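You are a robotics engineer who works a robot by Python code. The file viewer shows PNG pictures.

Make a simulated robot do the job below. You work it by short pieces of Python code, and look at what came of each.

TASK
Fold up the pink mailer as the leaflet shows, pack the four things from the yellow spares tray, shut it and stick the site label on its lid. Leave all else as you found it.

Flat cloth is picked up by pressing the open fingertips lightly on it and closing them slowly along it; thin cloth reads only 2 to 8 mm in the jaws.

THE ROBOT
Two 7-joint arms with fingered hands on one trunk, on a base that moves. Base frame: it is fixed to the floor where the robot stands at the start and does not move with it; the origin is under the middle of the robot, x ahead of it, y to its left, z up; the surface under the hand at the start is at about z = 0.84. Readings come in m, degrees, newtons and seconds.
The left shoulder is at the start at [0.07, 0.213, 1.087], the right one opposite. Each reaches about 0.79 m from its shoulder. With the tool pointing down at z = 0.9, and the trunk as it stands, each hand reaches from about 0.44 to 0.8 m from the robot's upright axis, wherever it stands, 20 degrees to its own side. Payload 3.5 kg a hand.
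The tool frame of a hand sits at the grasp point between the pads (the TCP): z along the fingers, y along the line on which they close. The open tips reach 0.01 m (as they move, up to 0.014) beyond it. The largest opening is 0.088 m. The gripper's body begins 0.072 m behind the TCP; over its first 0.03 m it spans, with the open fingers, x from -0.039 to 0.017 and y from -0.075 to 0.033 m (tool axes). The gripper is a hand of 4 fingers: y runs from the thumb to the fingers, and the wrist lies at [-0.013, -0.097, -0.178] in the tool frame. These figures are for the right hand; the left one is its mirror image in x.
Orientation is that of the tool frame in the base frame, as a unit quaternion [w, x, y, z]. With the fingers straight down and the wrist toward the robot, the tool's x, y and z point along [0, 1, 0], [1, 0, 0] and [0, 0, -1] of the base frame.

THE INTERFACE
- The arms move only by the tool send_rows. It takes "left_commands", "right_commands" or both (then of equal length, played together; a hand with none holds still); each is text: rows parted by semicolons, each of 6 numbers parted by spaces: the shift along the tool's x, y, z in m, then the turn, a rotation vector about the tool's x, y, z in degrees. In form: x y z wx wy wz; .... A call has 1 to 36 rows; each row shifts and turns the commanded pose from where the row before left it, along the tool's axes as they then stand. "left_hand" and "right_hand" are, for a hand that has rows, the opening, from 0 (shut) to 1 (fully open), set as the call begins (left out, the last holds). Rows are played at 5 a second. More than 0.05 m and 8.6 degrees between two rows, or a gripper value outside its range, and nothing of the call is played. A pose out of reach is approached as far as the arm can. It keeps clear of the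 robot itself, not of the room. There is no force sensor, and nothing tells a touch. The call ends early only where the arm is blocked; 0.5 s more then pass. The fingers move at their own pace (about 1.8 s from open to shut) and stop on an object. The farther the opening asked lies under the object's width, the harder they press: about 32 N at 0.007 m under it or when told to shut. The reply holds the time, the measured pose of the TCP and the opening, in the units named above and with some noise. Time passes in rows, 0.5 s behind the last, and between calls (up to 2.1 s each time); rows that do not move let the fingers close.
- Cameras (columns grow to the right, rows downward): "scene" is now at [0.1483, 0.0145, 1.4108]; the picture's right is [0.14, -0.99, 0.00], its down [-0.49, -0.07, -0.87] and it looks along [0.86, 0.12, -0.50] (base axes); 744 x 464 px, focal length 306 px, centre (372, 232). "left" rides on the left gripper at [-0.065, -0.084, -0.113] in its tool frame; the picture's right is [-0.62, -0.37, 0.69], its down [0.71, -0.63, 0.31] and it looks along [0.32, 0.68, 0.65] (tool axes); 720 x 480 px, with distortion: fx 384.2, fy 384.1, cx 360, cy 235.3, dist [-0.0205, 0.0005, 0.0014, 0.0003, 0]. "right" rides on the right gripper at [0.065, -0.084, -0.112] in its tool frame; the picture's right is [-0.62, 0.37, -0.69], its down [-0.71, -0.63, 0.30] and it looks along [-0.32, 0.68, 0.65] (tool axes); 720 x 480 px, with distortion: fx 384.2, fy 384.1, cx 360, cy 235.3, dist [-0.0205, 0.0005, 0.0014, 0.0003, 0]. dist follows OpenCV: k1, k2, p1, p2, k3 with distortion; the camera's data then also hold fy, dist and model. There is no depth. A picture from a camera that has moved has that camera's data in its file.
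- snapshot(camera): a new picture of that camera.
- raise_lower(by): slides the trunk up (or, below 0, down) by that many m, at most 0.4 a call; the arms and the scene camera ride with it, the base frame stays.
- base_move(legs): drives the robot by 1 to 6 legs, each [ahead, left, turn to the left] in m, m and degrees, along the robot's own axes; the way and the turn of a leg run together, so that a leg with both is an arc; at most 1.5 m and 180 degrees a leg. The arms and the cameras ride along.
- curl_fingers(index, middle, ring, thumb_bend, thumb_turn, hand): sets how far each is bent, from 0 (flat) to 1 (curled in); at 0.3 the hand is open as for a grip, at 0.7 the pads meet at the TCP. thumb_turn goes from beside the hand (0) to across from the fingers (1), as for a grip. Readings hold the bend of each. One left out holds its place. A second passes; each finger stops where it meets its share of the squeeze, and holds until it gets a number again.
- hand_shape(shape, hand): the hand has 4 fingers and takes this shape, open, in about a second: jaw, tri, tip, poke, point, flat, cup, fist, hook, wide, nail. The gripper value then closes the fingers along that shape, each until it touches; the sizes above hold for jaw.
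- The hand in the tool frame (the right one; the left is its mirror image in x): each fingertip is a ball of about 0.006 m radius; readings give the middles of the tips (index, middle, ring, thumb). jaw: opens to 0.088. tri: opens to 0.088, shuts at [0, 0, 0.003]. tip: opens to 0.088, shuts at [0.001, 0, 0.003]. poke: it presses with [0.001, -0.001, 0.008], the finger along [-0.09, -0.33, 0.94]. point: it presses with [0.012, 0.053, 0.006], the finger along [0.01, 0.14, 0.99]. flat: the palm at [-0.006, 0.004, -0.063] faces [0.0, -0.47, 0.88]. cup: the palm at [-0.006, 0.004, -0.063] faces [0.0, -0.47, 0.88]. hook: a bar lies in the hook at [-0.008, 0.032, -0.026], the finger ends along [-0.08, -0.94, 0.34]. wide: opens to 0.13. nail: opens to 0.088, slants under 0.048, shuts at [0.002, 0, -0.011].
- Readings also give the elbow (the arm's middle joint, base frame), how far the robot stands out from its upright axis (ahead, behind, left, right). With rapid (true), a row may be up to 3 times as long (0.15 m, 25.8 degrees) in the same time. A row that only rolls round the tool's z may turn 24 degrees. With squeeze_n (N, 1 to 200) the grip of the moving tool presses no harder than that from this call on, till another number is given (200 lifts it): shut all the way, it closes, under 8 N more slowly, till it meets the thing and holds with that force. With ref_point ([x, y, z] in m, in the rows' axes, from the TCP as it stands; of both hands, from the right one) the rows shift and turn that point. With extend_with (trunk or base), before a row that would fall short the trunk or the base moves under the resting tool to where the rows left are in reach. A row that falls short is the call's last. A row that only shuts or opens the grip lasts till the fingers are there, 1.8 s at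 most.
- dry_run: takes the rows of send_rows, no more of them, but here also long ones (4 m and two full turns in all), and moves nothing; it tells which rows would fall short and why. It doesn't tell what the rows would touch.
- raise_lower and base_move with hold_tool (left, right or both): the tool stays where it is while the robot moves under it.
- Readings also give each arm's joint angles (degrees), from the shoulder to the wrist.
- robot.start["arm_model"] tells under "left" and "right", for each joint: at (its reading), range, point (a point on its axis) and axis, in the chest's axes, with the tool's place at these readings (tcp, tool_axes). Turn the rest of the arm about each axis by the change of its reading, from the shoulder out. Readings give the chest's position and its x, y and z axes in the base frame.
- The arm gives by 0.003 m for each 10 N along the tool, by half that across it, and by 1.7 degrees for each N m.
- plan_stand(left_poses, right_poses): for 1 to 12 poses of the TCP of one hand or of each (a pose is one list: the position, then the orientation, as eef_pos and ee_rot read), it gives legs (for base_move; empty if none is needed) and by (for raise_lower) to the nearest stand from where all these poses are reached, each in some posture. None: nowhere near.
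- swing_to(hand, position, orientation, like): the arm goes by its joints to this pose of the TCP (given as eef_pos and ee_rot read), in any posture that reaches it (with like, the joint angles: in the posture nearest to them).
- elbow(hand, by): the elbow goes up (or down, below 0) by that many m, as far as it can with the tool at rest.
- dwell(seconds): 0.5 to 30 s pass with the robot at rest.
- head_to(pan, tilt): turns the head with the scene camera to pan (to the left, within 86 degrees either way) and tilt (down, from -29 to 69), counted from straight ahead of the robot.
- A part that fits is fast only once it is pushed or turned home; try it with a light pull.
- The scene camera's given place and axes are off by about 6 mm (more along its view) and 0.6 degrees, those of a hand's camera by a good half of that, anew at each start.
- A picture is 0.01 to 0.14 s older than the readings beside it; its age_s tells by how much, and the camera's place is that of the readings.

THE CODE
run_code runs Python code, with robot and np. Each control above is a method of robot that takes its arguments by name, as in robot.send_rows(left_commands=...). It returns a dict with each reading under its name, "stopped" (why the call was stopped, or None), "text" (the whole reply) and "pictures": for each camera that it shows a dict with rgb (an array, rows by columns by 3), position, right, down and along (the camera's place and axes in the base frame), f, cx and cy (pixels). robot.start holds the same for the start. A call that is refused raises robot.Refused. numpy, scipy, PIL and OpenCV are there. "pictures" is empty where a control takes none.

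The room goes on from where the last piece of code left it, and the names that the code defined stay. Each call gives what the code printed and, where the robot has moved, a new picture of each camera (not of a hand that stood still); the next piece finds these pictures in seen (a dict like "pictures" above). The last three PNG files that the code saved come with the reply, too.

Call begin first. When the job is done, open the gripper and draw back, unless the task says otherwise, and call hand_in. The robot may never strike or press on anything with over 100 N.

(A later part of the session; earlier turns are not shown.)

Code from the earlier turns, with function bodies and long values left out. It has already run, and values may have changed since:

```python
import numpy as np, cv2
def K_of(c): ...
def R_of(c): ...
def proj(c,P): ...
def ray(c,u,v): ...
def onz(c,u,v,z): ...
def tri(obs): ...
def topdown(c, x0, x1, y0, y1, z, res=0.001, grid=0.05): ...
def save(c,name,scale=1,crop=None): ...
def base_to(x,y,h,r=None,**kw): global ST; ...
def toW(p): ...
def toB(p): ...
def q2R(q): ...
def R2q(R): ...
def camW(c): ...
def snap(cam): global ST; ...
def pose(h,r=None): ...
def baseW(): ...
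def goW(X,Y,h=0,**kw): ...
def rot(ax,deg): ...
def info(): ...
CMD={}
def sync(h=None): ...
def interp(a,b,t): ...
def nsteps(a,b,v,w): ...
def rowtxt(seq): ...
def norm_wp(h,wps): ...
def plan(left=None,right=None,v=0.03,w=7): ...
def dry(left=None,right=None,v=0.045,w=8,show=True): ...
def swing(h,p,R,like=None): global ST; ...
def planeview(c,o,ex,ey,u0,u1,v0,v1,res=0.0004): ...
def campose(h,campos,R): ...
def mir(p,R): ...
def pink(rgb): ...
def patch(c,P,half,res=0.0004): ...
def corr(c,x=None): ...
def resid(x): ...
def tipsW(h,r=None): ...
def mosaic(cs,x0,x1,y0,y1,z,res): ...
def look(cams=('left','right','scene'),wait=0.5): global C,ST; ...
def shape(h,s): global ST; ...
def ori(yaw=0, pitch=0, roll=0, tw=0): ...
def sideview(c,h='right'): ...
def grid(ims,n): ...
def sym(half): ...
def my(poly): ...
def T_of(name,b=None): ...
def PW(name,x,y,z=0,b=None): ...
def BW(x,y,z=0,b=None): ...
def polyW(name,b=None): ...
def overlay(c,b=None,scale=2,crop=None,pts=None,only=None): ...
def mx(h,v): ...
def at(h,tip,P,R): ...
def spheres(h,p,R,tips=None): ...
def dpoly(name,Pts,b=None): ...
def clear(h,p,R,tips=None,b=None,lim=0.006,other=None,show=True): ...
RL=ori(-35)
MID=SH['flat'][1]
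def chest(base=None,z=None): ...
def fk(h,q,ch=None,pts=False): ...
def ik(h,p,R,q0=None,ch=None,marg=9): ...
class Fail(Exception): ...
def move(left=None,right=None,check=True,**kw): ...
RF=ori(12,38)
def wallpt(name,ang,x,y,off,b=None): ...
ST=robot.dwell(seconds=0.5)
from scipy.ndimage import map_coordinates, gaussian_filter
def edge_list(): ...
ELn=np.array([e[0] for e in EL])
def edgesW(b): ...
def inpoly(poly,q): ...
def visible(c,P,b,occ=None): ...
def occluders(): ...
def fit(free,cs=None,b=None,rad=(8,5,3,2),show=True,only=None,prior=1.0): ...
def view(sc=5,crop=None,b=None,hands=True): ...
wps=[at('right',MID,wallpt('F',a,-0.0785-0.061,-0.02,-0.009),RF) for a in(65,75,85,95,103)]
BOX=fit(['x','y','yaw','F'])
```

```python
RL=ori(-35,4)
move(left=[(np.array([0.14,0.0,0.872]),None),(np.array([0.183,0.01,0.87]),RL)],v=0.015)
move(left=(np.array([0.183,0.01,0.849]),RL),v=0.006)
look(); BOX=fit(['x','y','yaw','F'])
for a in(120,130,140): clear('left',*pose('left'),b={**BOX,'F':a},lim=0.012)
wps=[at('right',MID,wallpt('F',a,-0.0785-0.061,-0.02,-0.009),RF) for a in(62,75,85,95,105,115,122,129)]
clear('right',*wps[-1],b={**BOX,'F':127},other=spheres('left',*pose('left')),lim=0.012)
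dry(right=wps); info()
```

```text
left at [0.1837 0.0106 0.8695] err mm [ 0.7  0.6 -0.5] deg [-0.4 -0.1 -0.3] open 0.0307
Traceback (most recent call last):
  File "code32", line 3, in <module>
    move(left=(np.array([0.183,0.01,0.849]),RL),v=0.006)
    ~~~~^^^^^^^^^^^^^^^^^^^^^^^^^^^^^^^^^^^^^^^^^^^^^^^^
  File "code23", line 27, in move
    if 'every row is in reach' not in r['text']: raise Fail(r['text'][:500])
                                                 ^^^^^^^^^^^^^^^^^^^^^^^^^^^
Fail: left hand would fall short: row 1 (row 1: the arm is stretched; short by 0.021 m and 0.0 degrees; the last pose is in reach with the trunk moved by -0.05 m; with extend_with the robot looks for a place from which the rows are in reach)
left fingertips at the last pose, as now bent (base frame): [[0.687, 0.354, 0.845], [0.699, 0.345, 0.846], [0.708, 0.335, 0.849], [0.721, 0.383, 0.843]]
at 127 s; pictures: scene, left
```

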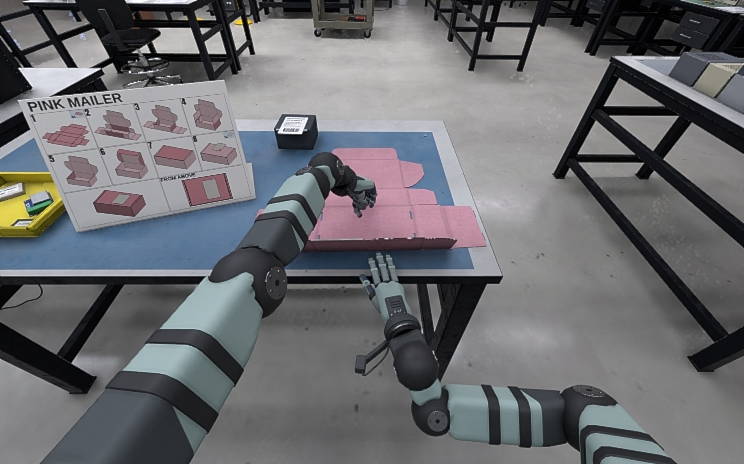

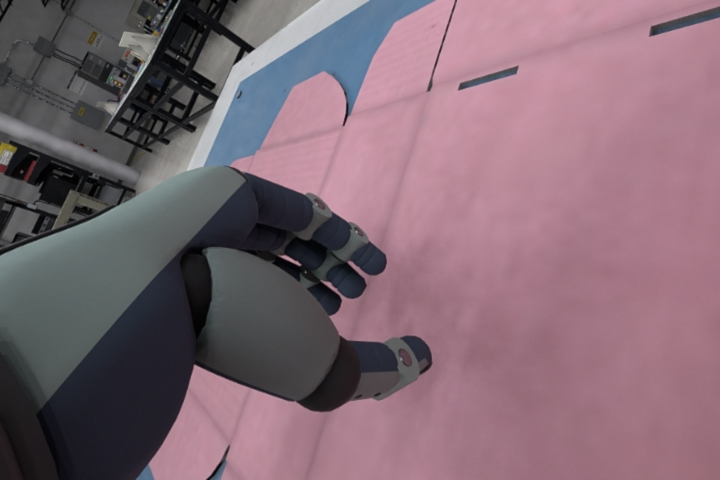

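```python
RL=ori(-35,0)
move(left=(np.array([0.167,0.03,0.87]),RL),v=0.015)
move(left=(np.array([0.167,0.03,0.848]),RL),v=0.006)
look(); BOX=fit(['x','y','yaw','F'])
for a in(120,130,140): clear('left',*pose('left'),b={**BOX,'F':a},lim=0.012)
wps=[at('right',MID,wallpt('F',a,-0.0785-0.061,-0.02,-0.009),RF) for a in(62,75,85,95,105,115,122,129)]
clear('right',*wps[-1],b={**BOX,'F':127},other=spheres('left',*pose('left')),lim=0.012)
dry(right=wps); info()
```

```text
left at [0.1689 0.0322 0.8682] err mm [ 1.9  2.2 -1.8] deg [ 0.1 -0.  -0.3] open 0.0307
left at [0.1683 0.0315 0.8535] err mm [1.3 1.5 5.5] deg [ 0.  -0.4 -0.4] open 0.0311
fit {'x': 0.1445, 'y': 0.0056, 'yaw': 1.8, 'F': 66.0} n [105, 74, 383] med 0.21
left {'f0/base': np.float64(-1.0), 'f1/base': np.float64(-0.9), 'f2/base': np.float64(3.0), 'thumb/base': np.float64(0.8), 'f0/table': np.float64(0.8), 'f1/table': np.float64(0.8), 'f2/table': np.float64(4.7), 'thumb/table': np.float64(2.4)}
left {'f0/base': np.float64(-1.0), 'f1/base': np.float64(-0.9), 'f2/base': np.float64(3.0), 'thumb/base': np.float64(0.8), 'f0/table': np.float64(0.8), 'f1/table': np.float64(0.8), 'f2/table': np.float64(4.7), 'thumb/table': np.float64(2.4)}
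left {'f0/base': np.float64(-1.0), 'f1/base': np.float64(-0.9), 'f2/base': np.float64(3.0), 'thumb/base': np.float64(0.8), 'thumb/F': np.float64(2.1), 'f0/table': np.float64(0.8), 'f1/table': np.float64(0.8), 'f2/table': np.float64(4.7), 'thumb/table': np.float64(2.4)}
right {'f0/F': np.float64(9.0), 'f1/F': np.float64(-0.9), 'f2/F': np.float64(1.8)}
every row is in reach
right fingertips at the last pose, as now bent (base frame): [[0.708, 0.466, 0.892], [0.69, 0.454, 0.894], [0.67, 0.461, 0.893], [0.729, 0.505, 0.886]]
t 129.5 base [-0.5488 -0.0003  0.5   ] chest z 1.0877 stopped None
left [0.1682 0.0314 0.8535] x [0.58 0.82 0.  ] y [ 0.82 -0.58  0.  ] z [ 0.01  0.   -1.  ] open 0.0312 jaw J [97.5, -7.2, 21.2, 27.3, 2.1, -37.2, -33.4] elb [-0.19  0.17  1.1 ]
right [-0.0408 -0.0245  0.8134] x [-0.21  0.98 -0.  ] y [0.77 0.16 0.62] z [ 0.6   0.13 -0.79] open 0.0805 flat J [41.1, 27.5, 89.8, 115.5, -67.8, 53.9, -163.6] elb [-0.29 -0.32  0.88]
at 129 s; pictures: scene, left
```

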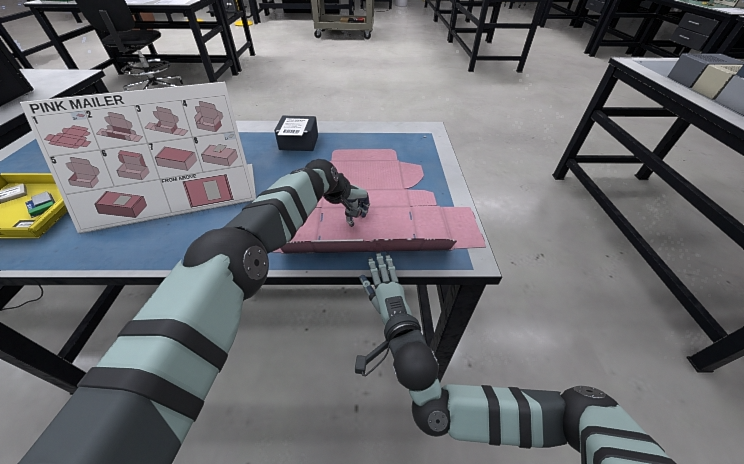

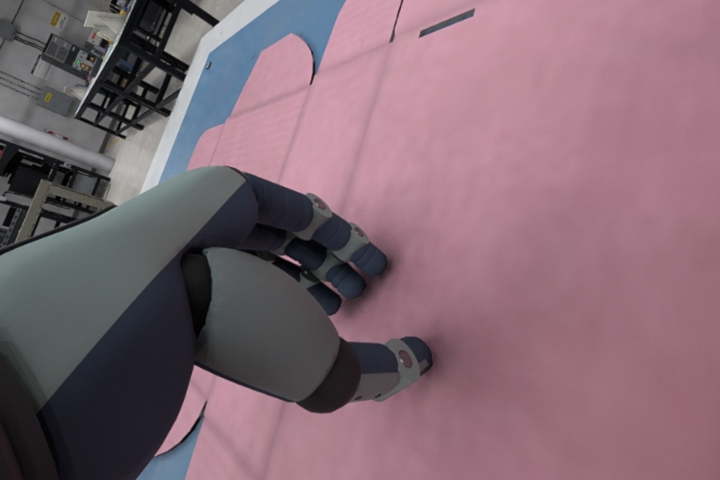

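```python
def scan(name,vals,only=None,cs=None):
    # coarse search for one angle by edge strength
    cs=cs or list(C.values()); occ=occluders(); only=only or [name]; sc=[]
    G=[]
    for c in cs:
        a=gaussian_filter(c['rgb'].astype(np.float32),(1,1,0)); G.append((pink(a),np.log(a.mean(-1)+10)))
    m=np.isin(ELn,only)
    for v in vals:
        b={**BOX,name:v}; P,Tn=edgesW(b); P=P[m];Tn=Tn[m]; tot=0;n=0
        for c,(pk,lum) in zip(cs,G):
            u=proj(c,P); t=proj(c,P+Tn*0.001)-u; t/=np.linalg.norm(t,axis=1)[:,None]+1e-9; nr=np.stack([-t[:,1],t[:,0]],1)*(1.5 if c['name']=='scene' else 3)
            h,w=pk.shape; ok=visible(c,P,b,occ)&(u[:,0]>3)&(u[:,1]>3)&(u[:,0]<w-4)&(u[:,1]<h-4)
            f=lambda I,U: map_coordinates(I,[U[ok,1],U[ok,0]],order=1,mode='nearest')
            a1,a2=f(pk,u+nr),f(pk,u-nr)
            g=(np.abs(a1-a2)+0.35*np.abs(f(lum,u+nr)-f(lum,u-nr)))*(np.maximum(a1,a2)>0.12); tot+=np.minimum(g,0.3).sum(); n+=ok.sum()
        sc.append(tot/(n+10))
    return float(vals[int(np.argmax(sc))])
move(left=(None,None),right=wps,v=0.006,hold=2)
look(); BOX['F']=127; BOX=fit(['x','y','yaw','F'])
move(left=(None,None),right=[at('right',MID,wallpt('F',a,-0.0785-0.061,-0.02,-0.009),RF) for a in(110,90,70)],v=0.008)
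look(); BOX['F']=scan('F',np.arange(70,110,2),['F','eFL','eFR']); BOX=fit(['x','y','yaw','F']); view()
```

```text
left at [0.1681 0.0317 0.8538] err mm [1.1 1.7 5.8] deg [ 0.  -0.5 -0.2] open 0.0287
right at [ 0.0373 -0.0192  0.8284] err mm [-0.3 -0.3 -0.6] deg [ 0.1 -0.7 -0.1] open 0.0805
fit {'x': 0.1439, 'y': 0.0053, 'yaw': 1.9, 'F': 121.8} n [115, 91, 322] med 0.48
left at [0.1686 0.0318 0.8534] err mm [1.6 1.8 5.4] deg [ 0.1 -0.2 -0.2] open 0.0323
right at [-0.0231 -0.0236  0.8272] err mm [ 0.5 -2.3 -2.9] deg [ 0.1  0.1 -0. ] open 0.0805
fit {'x': 0.1454, 'y': 0.0056, 'yaw': 1.8, 'F': 82.6} n [105, 102, 347] med 0.37
at 137 s; pictures: scene, right, s.png, h.png
```

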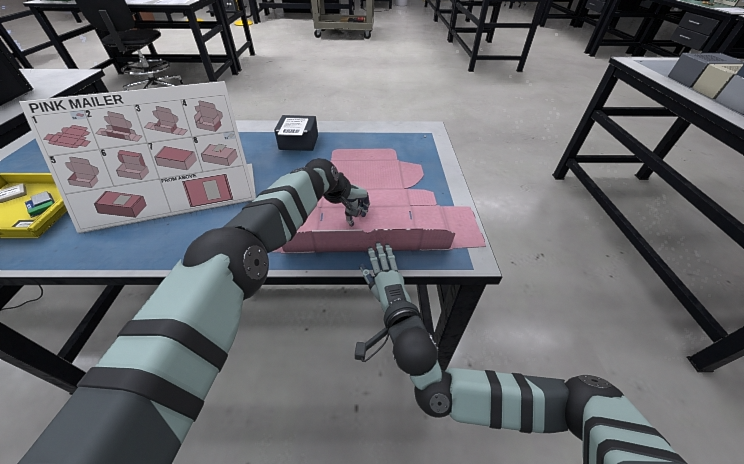

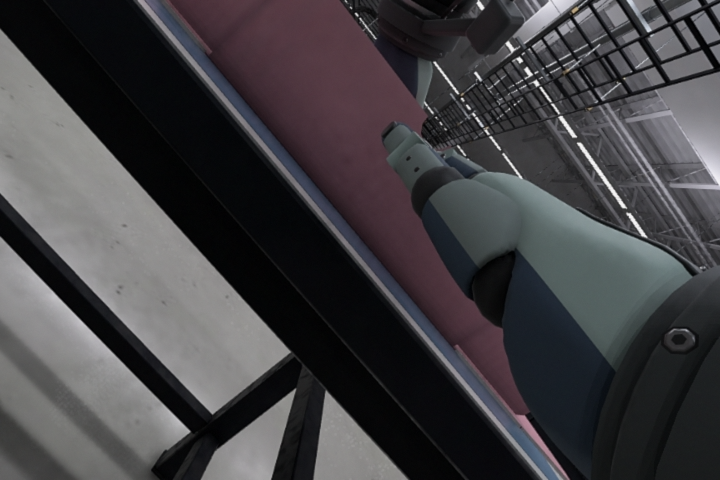

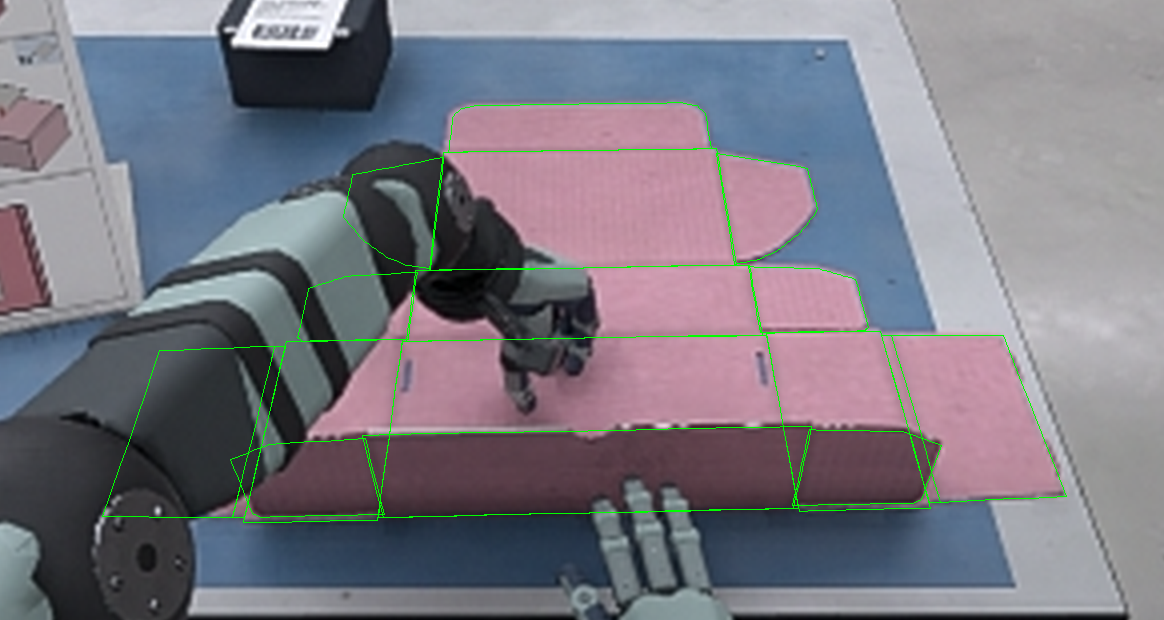

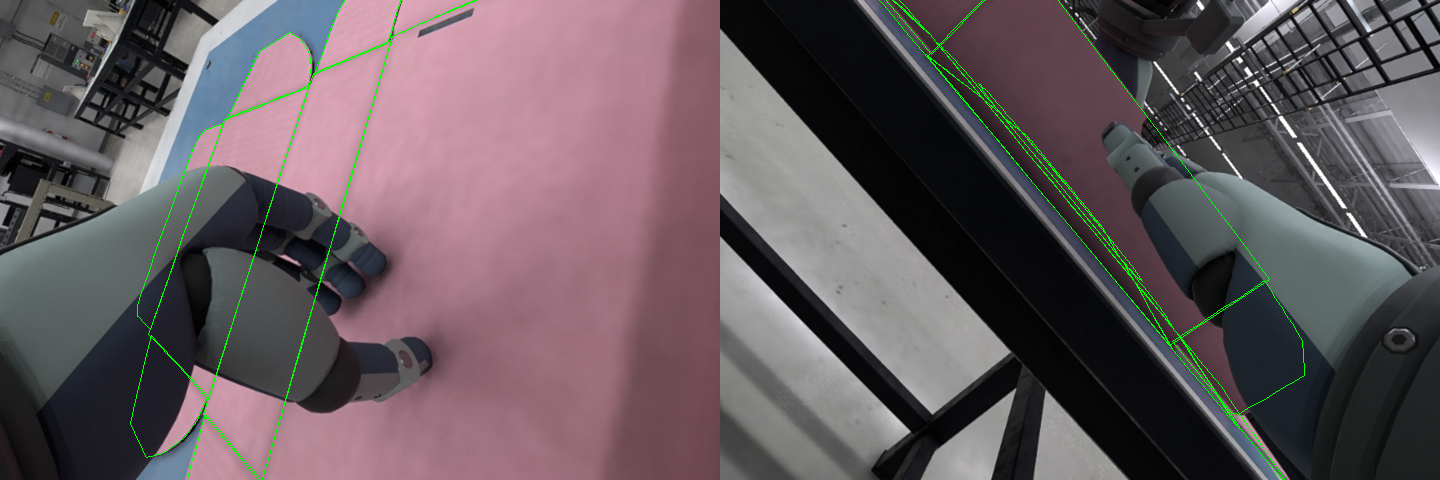

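```python
move(left=(None,None),right=[at('right',MID,wallpt('F',a,-0.0785-0.061,-0.02,-0.009),RF) for a in(85,100,115,128,140)],v=0.008,hold=2)
look(); BOX['F']=132; BOX=fit(['x','y','yaw','F'])
move(left=(None,None),right=[at('right',MID,wallpt('F',a,-0.0785-0.061,-0.02,-0.009),RF) for a in(120,100,85,72)],v=0.008)
look(); BOX['F']=scan('F',np.arange(70,110,2),['F','eFL','eFR']); BOX=fit(['x','y','yaw','F'])
look(wait=15); BOX=fit(['x','y','yaw','F']); view(hands=False)
```

```text
left at [0.1682 0.0313 0.8536] err mm [1.2 1.3 5.6] deg [-0.1 -0.4 -0.3] open 0.0307
right at [ 0.0485 -0.0193  0.8219] err mm [ 0.5 -0.6 -0.2] deg [ 0.1 -0.7 -0.1] open 0.0805
fit {'x': 0.1445, 'y': 0.0062, 'yaw': 1.7, 'F': 131.3} n [105, 70, 312] med 0.35
left at [0.1679 0.032  0.8538] err mm [0.9 2.  5.8] deg [ 0.2 -0.3 -0.2] open 0.0306
right at [-0.0212 -0.0214  0.83  ] err mm [-0.  -1.5 -1.1] deg [ 0.2 -0.   0.1] open 0.0805
fit {'x': 0.1454, 'y': 0.0062, 'yaw': 1.8, 'F': 95.8} n [108, 121, 344] med 0.45
fit {'x': 0.1449, 'y': 0.0063, 'yaw': 1.7, 'F': 95.4} n [109, 122, 337] med 0.50
at 159 s; pictures: scene, left, s.png
```

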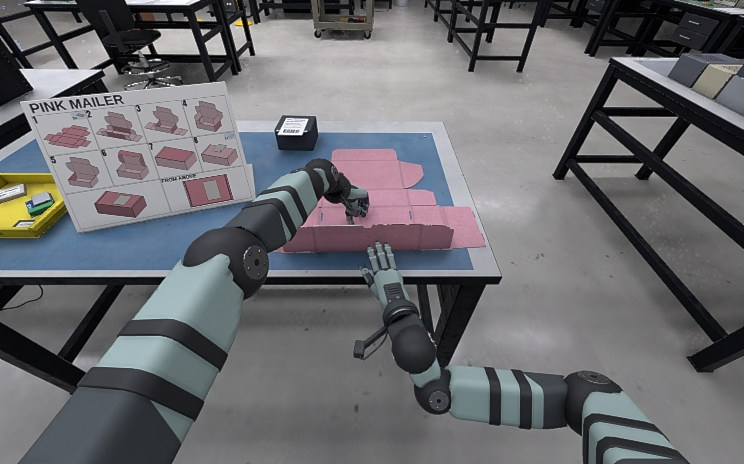

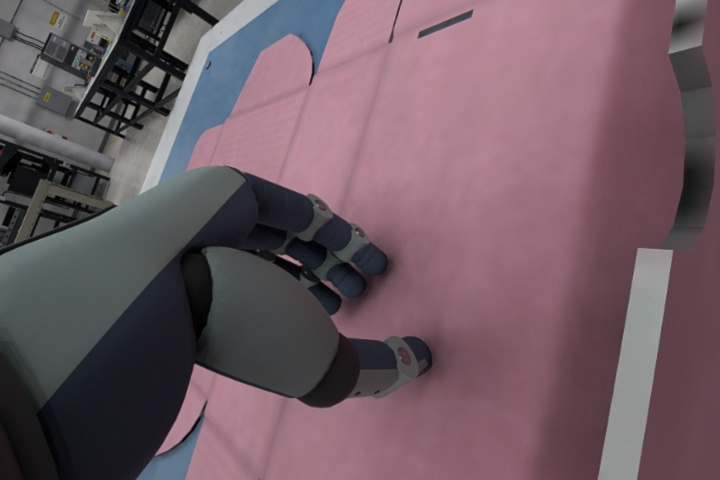

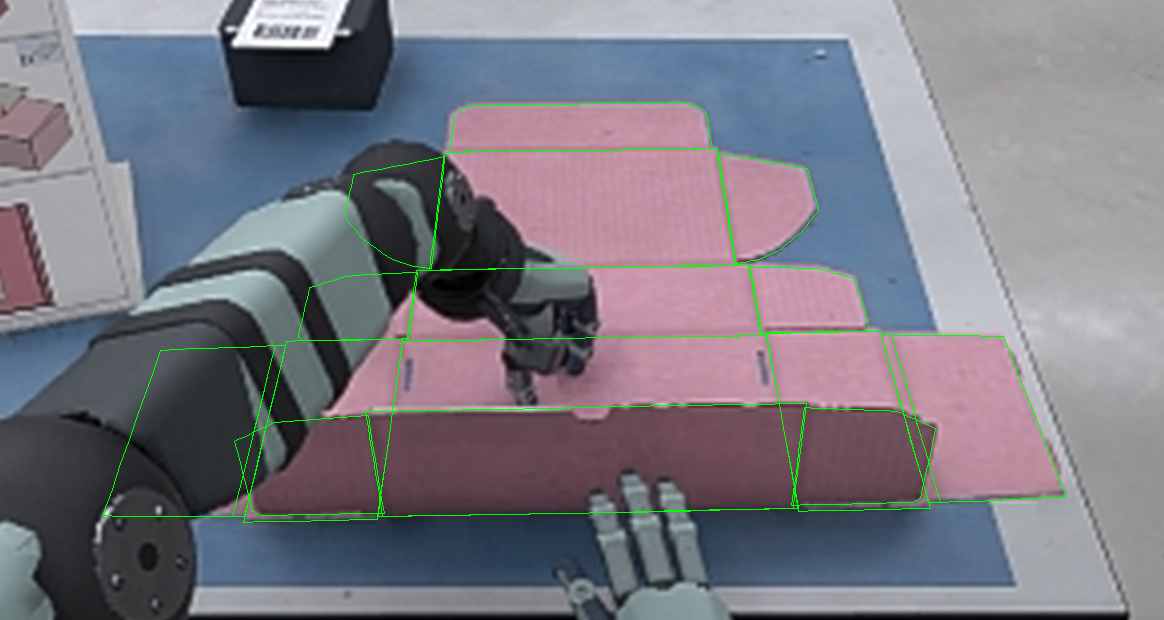

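```python
move(left=(np.array([0.16,0.03,0.98]),RL),v=0.02)
move(right=[at('right',MID,[0.03,-0.12,0.90],ori(20,30)),at('right',MID,[0.05,-0.27,0.96],ori(20,20))],v=0.03)
sync(); info()
q,e=ik('right',np.array([0.05,-0.33,1.0]),ori(20,10),q0=[130,40,40,95,35,-10,-50]); print(q,e)
```

```text
left at [0.1596 0.0296 0.9777] err mm [-0.4 -0.4 -2.3] deg [-0.  -0.1 -0.2] open 0.0322
right at [-0.0251 -0.2867  0.9118] err mm [ 1.2  1.2 -1.9] deg [0.2 0.  0.2] open 0.0805
t 163.6 base [-0.5488 -0.0003  0.5   ] chest z 1.0857 stopped None
left [0.1598 0.0291 0.9781] x [0.58 0.82 0.  ] y [ 0.82 -0.58  0.  ] z [ 0.  0. -1.] open 0.0322 jaw J [113.8, -6.0, 22.5, 34.5, 3.9, -45.8, -30.0] elb [-0.2   0.17  1.18]
right [-0.0251 -0.2867  0.9118] x [-0.35  0.94  0.  ] y [0.88 0.32 0.34] z [ 0.32  0.12 -0.94] open 0.0805 flat J [71.2, 81.7, 111.4, 119.9, 37.7, 15.4, -80.9] elb [-0.41 -0.5   1.07]
[141.2518  53.5917  36.0616  90.0135  32.2354 -14.9079 -66.189 ] 0.0008800065021067389
at 164 s; pictures: scene, right, left
```

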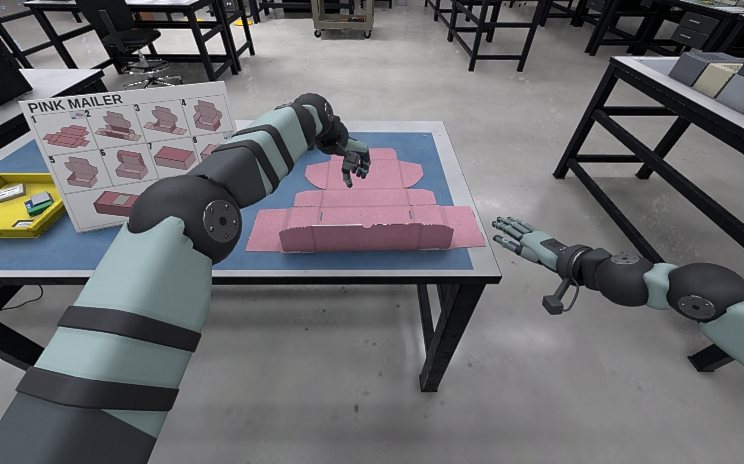

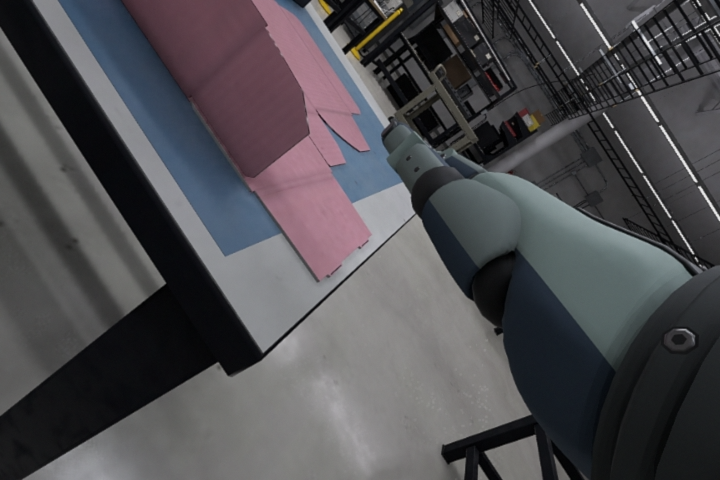

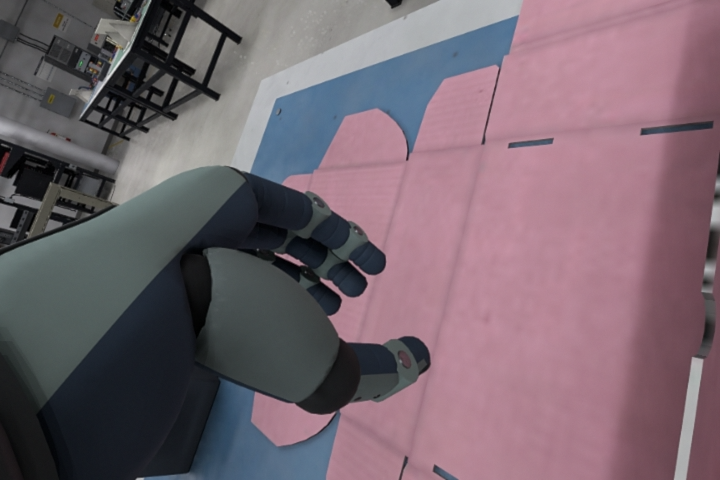

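```python
move(right=(np.array([0.0,-0.33,1.0]),ori(20,10)))
goW(-0.45,-0.06); sync()
RL=ori(-25)
move(left=(np.array([0.215,0.005,0.90]),RL),lh=0.9)
move(left=(np.array([0.215,0.005,0.862]),RL),v=0.012)
move(left=(np.array([0.215,0.005,0.8515]),RL),v=0.005); print(tipsW('left'))
move(left=(np.array([0.20,-0.025,0.8515]),RL),v=0.006)
look(); BOX['x']-=0.012; BOX['y']-=0.025; BOX=fit(['x','y','yaw','F'],rad=(12,8,5,3,2)); view(hands=False)
```

```text
right at [ 0.0006 -0.3312  1.0004] err mm [ 0.6 -1.2  0.4] deg [-0.2  0.  -0.2] open 0.0805
base None [0.7186, 1.0036, -98.1]
baseW [-0.4493 -0.0622 -0.4   ]
left at [0.2146 0.0044 0.8985] err mm [-0.4 -0.6 -1.5] deg [ 0.3  0.2 -0.1] open 0.078
left at [0.2148 0.0043 0.8612] err mm [-0.2 -0.7 -0.8] deg [ 0.4  0.1 -0.1] open 0.078
left at [0.2133 0.0048 0.8531] err mm [-1.7 -0.2  1.6] deg [ 0.2  0.1 -0.1] open 0.0782
[[ 0.2529 -0.0195  0.8503]
 [ 0.2586 -0.0058  0.8498]
 [ 0.2648  0.0062  0.8529]
 [ 0.1716  0.0241  0.8507]]
left at [ 0.2001 -0.0251  0.8517] err mm [ 0.1 -0.1  0.2] deg [ 0.3 -0.4  0.1] open 0.0781
fit {'x': 0.1456, 'y': 0.0038, 'yaw': 1.9, 'F': 93.9} n [89, 142, 396] med 0.50
at 173 s; pictures: scene, right, left, s.png
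```

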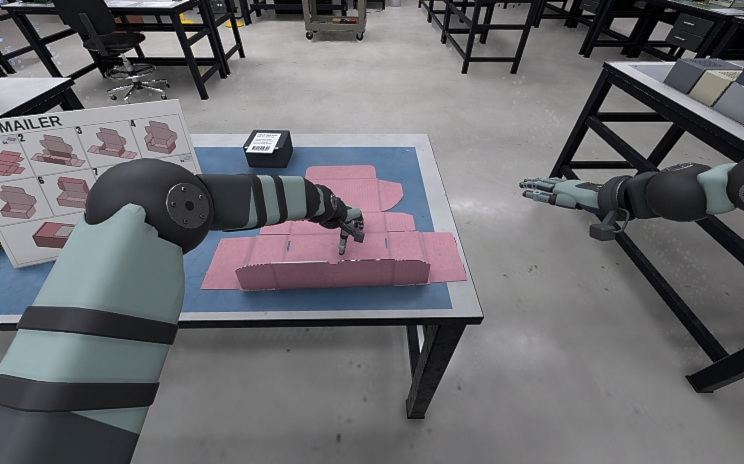

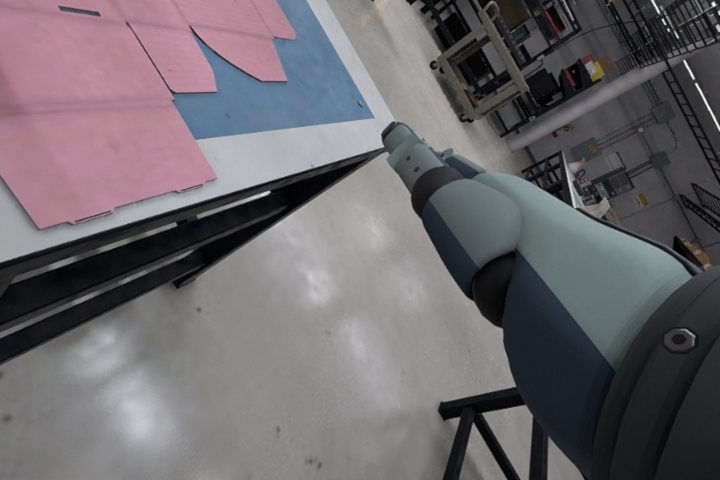

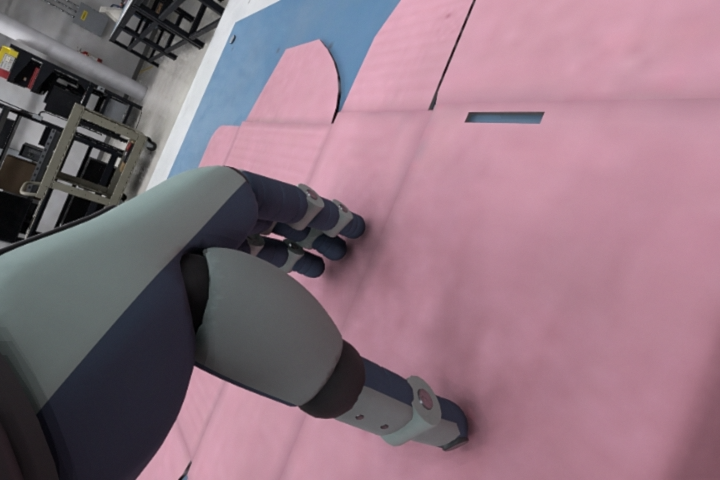

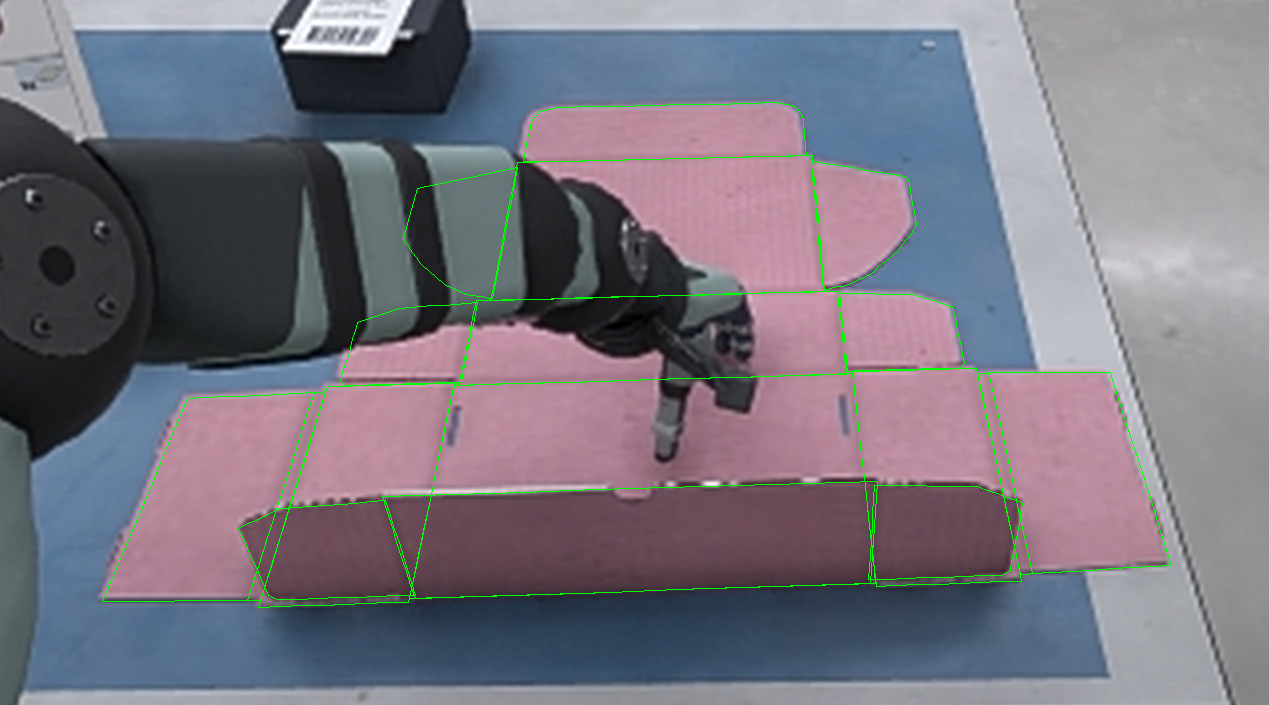

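```python
move(left=(np.array([0.20,-0.025,0.96]),RL),v=0.02)
RP=ori(BOX['yaw'],-4)
g=PW('F',-0.0785-0.052,0.012,0); print(g)
move(left=(g+[0.004,0,0.06],RP),lh=0.4)
move(left=(g,RP),v=0.012)
move(left=(None,None),lh=0,squeeze_n=15); print(ST['left_fingertips'])
move(left=(g+[-0.02,-0.035,0.002],RP),v=0.006)
look(); BOX['x']-=0.02; BOX['y']-=0.035; BOX=fit(['x','y','yaw','F'],rad=(12,8,5,3,2)); view(hands=False); info()
```

```text
left at [ 0.1973 -0.0267  0.9603] err mm [-2.7 -1.7  0.3] deg [ 0.3  0.2 -0.1] open 0.0786
[0.0702 0.0137 0.8957]
left at [0.0717 0.0143 0.9585] err mm [-2.5  0.7  2.8] deg [-0.2  0.   0. ] open 0.0344
left at [0.0701 0.0143 0.8953] err mm [-0.1  0.7 -0.4] deg [-0.2  0.1 -0.2] open 0.0362
left at [0.0693 0.0135 0.8956] err mm [-0.9 -0.2 -0.1] deg [-0.2  0.1 -0.2] open 0.0013
[[-0.0054, 0.003, 0.0037], [0.0095, 0.0042, 0.0009], [0.023, 0.0034, 0.0004], [-0.0001, -0.0079, 0.002]]
left at [ 0.0495 -0.0218  0.8972] err mm [-0.8 -0.4 -0.5] deg [-0.2  0.1 -0.2] open 0.0
fit {'x': 0.1253, 'y': -0.0241, 'yaw': 8.9, 'F': 91.9} n [167, 149, 340] med 0.50
t 182.4 base [-0.4493 -0.0622 -0.4   ] chest z 1.0884 stopped None
left [ 0.0495 -0.0219  0.8973] x [-0.03  1.   -0.  ] y [ 1.    0.03 -0.07] z [-0.07 -0.   -1.  ] open 0.0 jaw J [141.9, -4.9, 34.6, 111.4, 31.9, -0.8, 18.5] elb [-0.18  0.11  1.31]
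right [ 0.0962 -0.3976  0.9994] x [-0.33  0.95 -0.  ] y [0.93 0.32 0.17] z [ 0.16  0.05 -0.99] open 0.0805 flat J [90.4, 69.1, 118.2, 98.2, 71.9, 3.8, -81.4] elb [-0.25 -0.54  1.11]
at 182 s; pictures: scene, left, s.png
```

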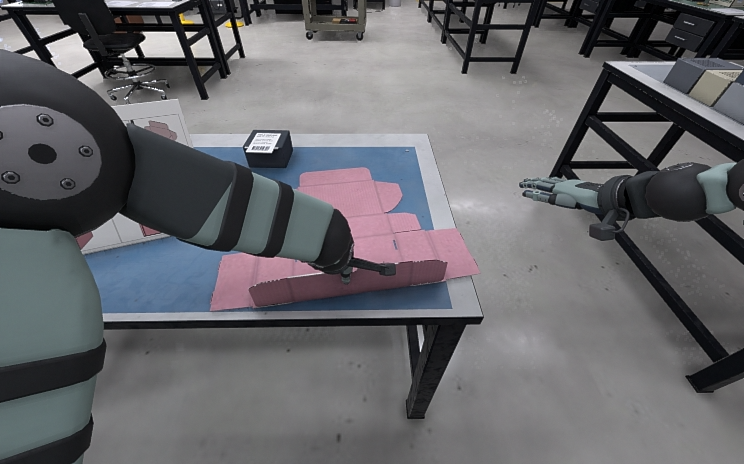

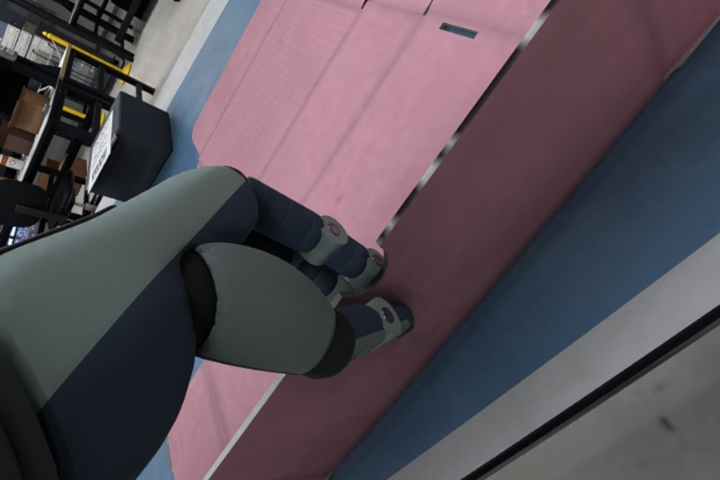

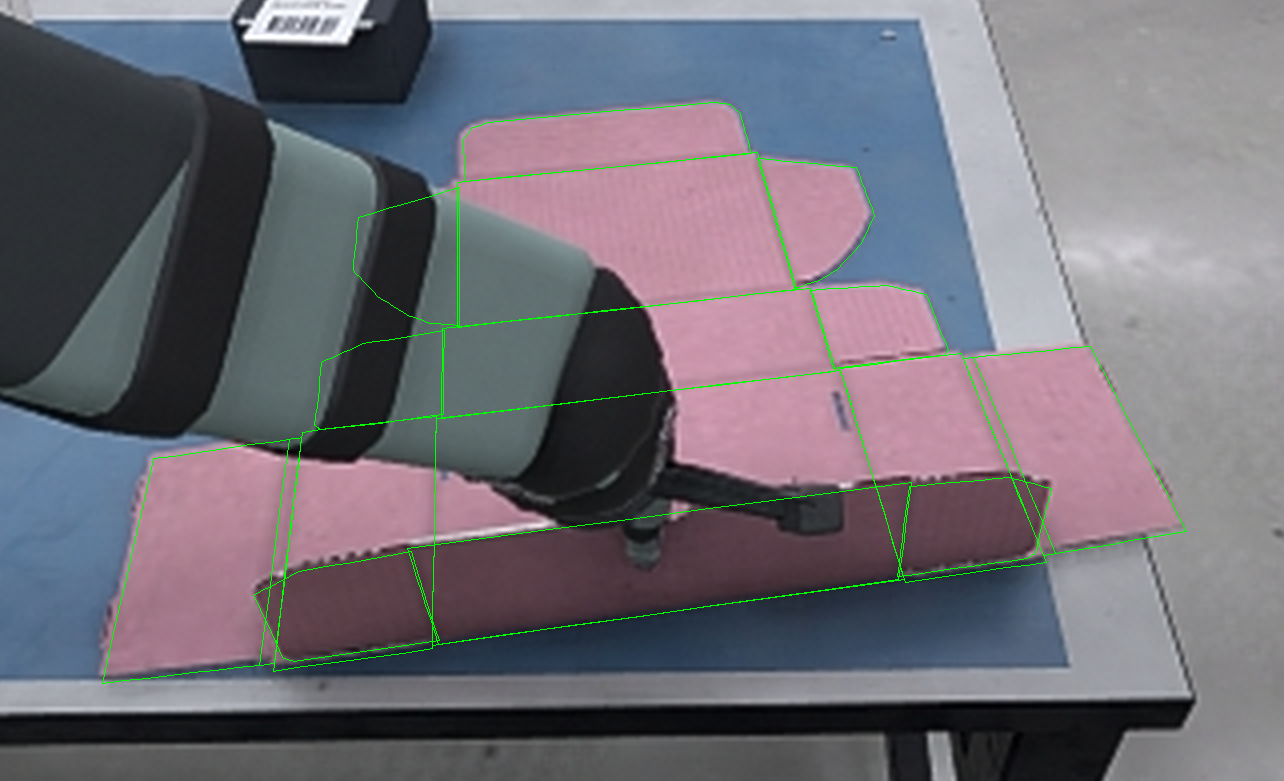

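```python
move(left=(g+[-0.045,-0.085,0.002],ori(-10,-4)),v=0.006,w=1.5,lh=0,squeeze_n=28)
look(); BOX['x']-=0.025; BOX['y']-=0.065; BOX['yaw']=0; BOX=fit(['x','y','yaw','F'],rad=(16,12,8,5,3,2)); view(hands=False); info()
```

```text
left at [ 0.0236 -0.0717  0.8983] err mm [-1.6 -0.4  0.6] deg [-0.  -0.2  0.1] open 0.0
fit {'x': 0.1218, 'y': -0.0936, 'yaw': 4.7, 'F': 62.7} n [93, 95, 165] med 1.35
t 185.4 base [-0.4493 -0.0622 -0.4   ] chest z 1.0884 stopped None
left [ 0.0237 -0.0716  0.8981] x [ 0.17  0.99 -0.  ] y [ 0.98 -0.17 -0.07] z [-0.07  0.01 -1.  ] open 0.0 jaw J [143.0, -8.2, 39.2, 112.4, 28.9, 0.7, 13.9] elb [-0.18  0.09  1.31]
right [ 0.0962 -0.3975  0.9993] x [-0.33  0.95 -0.  ] y [0.93 0.32 0.17] z [ 0.16  0.05 -0.99] open 0.0805 flat J [90.4, 69.1, 118.2, 98.2, 71.9, 3.8, -81.4] elb [-0.25 -0.54  1.11]
at 185 s; pictures: scene, left, s.png
```

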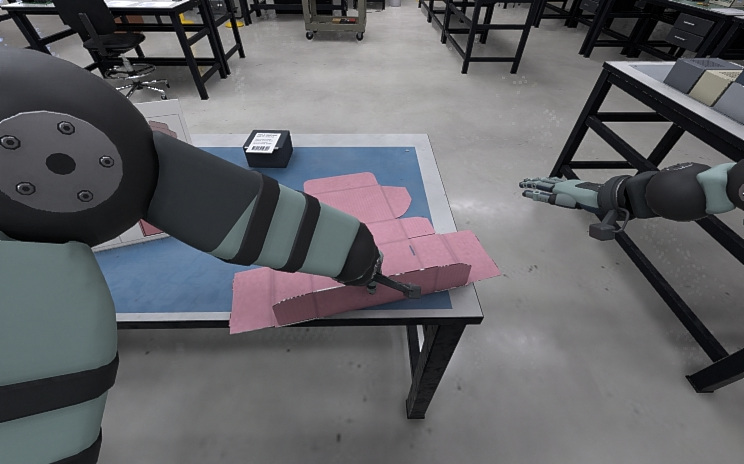

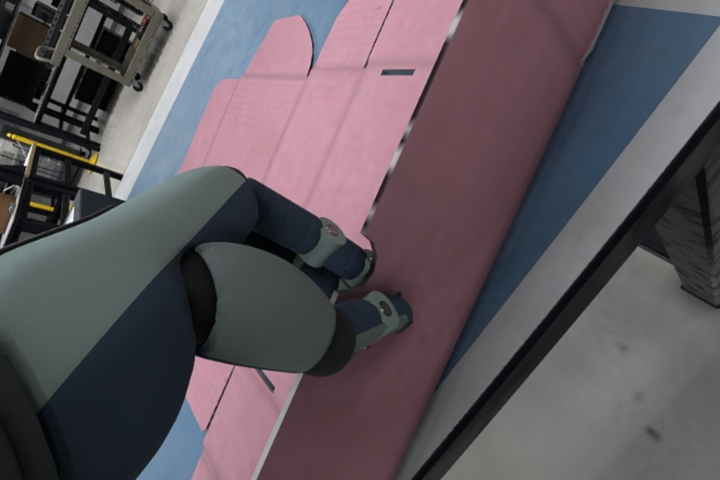

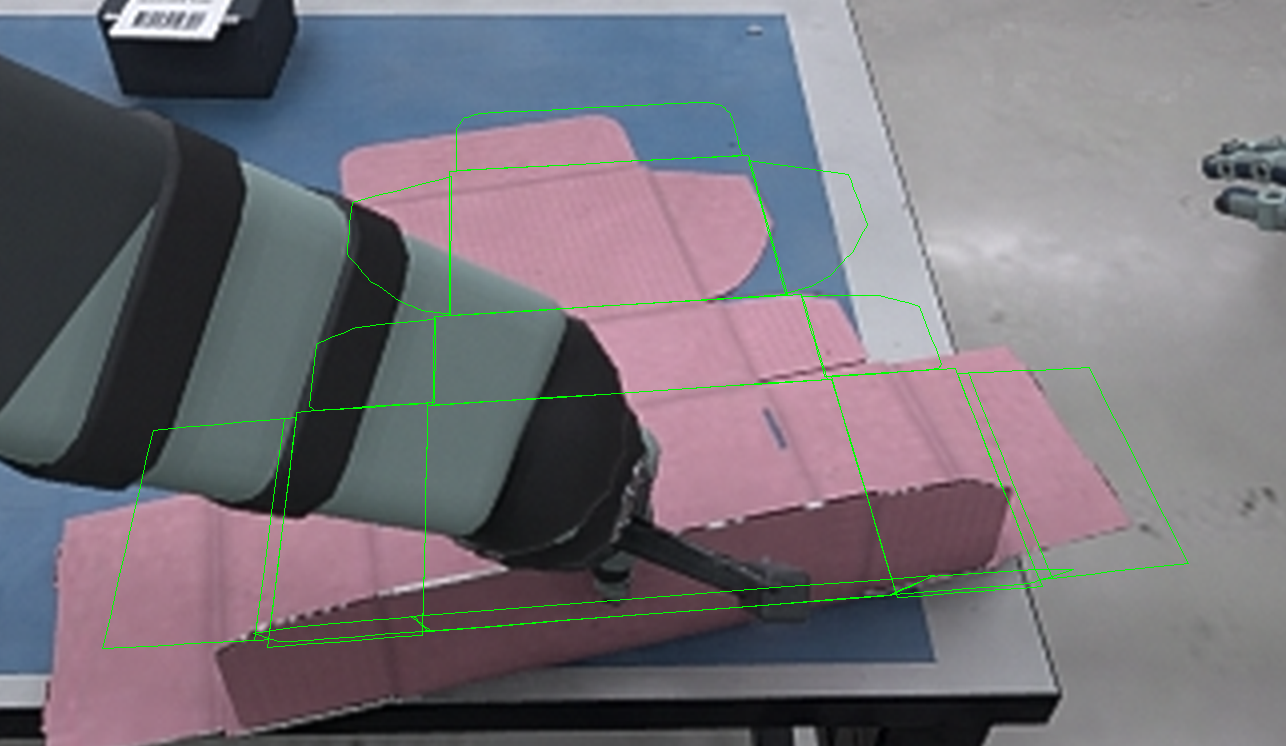

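```python
def fit_from(free,**kw):
    return fit(free,b={**BOX,**kw},rad=(12,8,5,3,2))
BOX=fit_from(['x','y','yaw','F'],x=0.098,y=-0.062,yaw=15,F=92); view(hands=False); print(ST['left_fingertips'],ST['left_bend'])
```

```text
fit {'x': 0.0968, 'y': -0.0689, 'yaw': 13.7, 'F': 96.3} n [208, 158, 340] med 0.64
[[-0.0051, 0.0061, 0.0036], [0.0087, 0.0008, 0.0008], [0.0219, -0.0035, -0.0019], [-0.0027, -0.0049, 0.0017]] [0.68, 0.72, 0.73, 0.7, 1.0]
at 185 s; pictures: s.png
```

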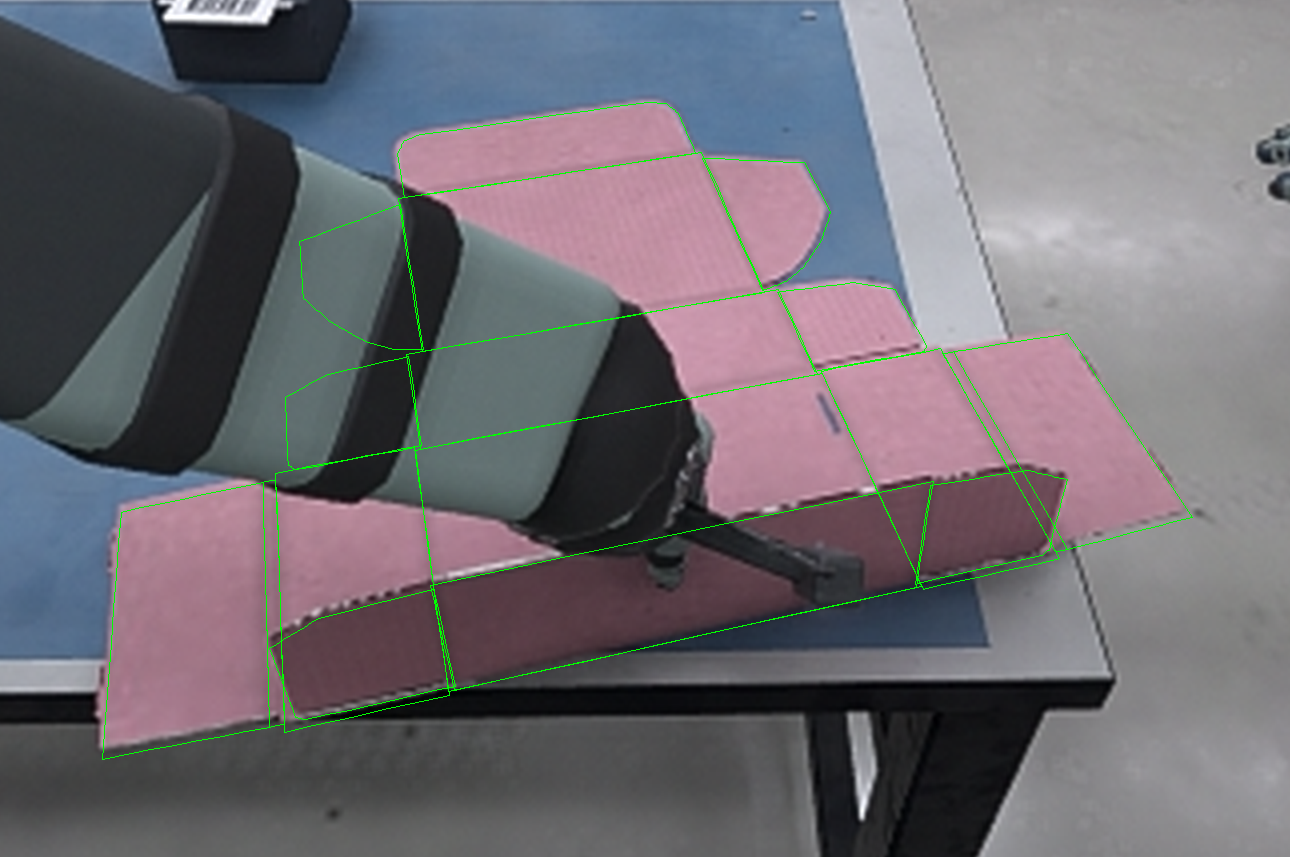

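```python
move(left=(None,None),lh=0.4)
RP=ori(BOX['yaw'],-4)
move(left=(CMD['left'][0]+[0,0,0.065],RP),v=0.015)
shape('right','jaw')
move(left=(CMD['left'][0]+[0.03,0.08,0.0],RP),right=(np.array([0.08,-0.28,1.0]),ori(10,0)),rh=0.4)
goW(-0.50,-0.11); sync()
look(); BOX=fit(['x','y','yaw','F'])
RP=ori(BOX['yaw'],-4)
gl=PW('F',-0.0785-0.054,0.106,0); gr=PW('F',-0.0785-0.054,-0.106,0)
clear('left',gl,RP,other=spheres('right',gr,RP),lim=0.02)
move(left=(gl+[0.003,0,0.055],RP),right=(gr+[0.003,0,0.055],RP))
look(); view(); info()
```

```text
left at [ 0.0237 -0.0716  0.8983] err mm [-1.5 -0.2  0.6] deg [-0.  -0.2 -0. ] open 0.0348
left at [ 0.0229 -0.0713  0.9641] err mm [-2.4  0.1  1.4] deg [0.1 0.3 0.3] open 0.035
left at [0.0537 0.0093 0.9643] err mm [-1.5  0.6  1.6] deg [0.1 0.3 0.1] open 0.035
right at [ 0.0797 -0.2805  0.9983] err mm [-0.3 -0.5 -1.7] deg [ 0.1 -0.1  0.1] open 0.0331
base None [0.6774, 1.0598, -97.7]
baseW [-0.4995 -0.1105  0.    ]
fit {'x': 0.0957, 'y': -0.0687, 'yaw': 13.8, 'F': 94.3} n [201, 208, 363] med 0.51
left {'f0/F': np.float64(16.6), 'f1/F': np.float64(16.1), 'f2/F': np.float64(18.1), 'thumb/F': np.float64(17.9), 'f1/eFL': np.float64(16.5), 'f2/eFL': np.float64(16.6), 'cam/other': np.float64(10.0)}
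left at [0.     0.0184 0.9522] err mm [-0.9  1.5  0.2] deg [-0.  -0.1 -0.2] open 0.035
right at [ 0.0546 -0.1906  0.9553] err mm [ 3.2 -1.6  1.9] deg [-0.2 -0.3  0.1] open 0.0337
t 196.5 base [-0.4995 -0.1105  0.    ] chest z 1.0887 stopped None
left [0.0004 0.0189 0.9521] x [-0.23  0.97 -0.  ] y [ 0.97  0.23 -0.07] z [-0.07 -0.02 -1.  ] open 0.035 jaw J [150.2, 6.0, 31.6, 115.5, 37.8, -6.9, 18.2] elb [-0.26  0.12  1.33]
right [ 0.0536 -0.1889  0.9543] x [-0.24  0.97 -0.  ] y [ 0.97  0.24 -0.07] z [-0.06 -0.02 -1.  ] open 0.0337 jaw J [115.7, 25.9, 77.2, 95.2, 67.8, 5.0, -33.5] elb [-0.18 -0.42  1.2 ]
at 197 s; pictures: scene, right, left, s.png, h.png
```

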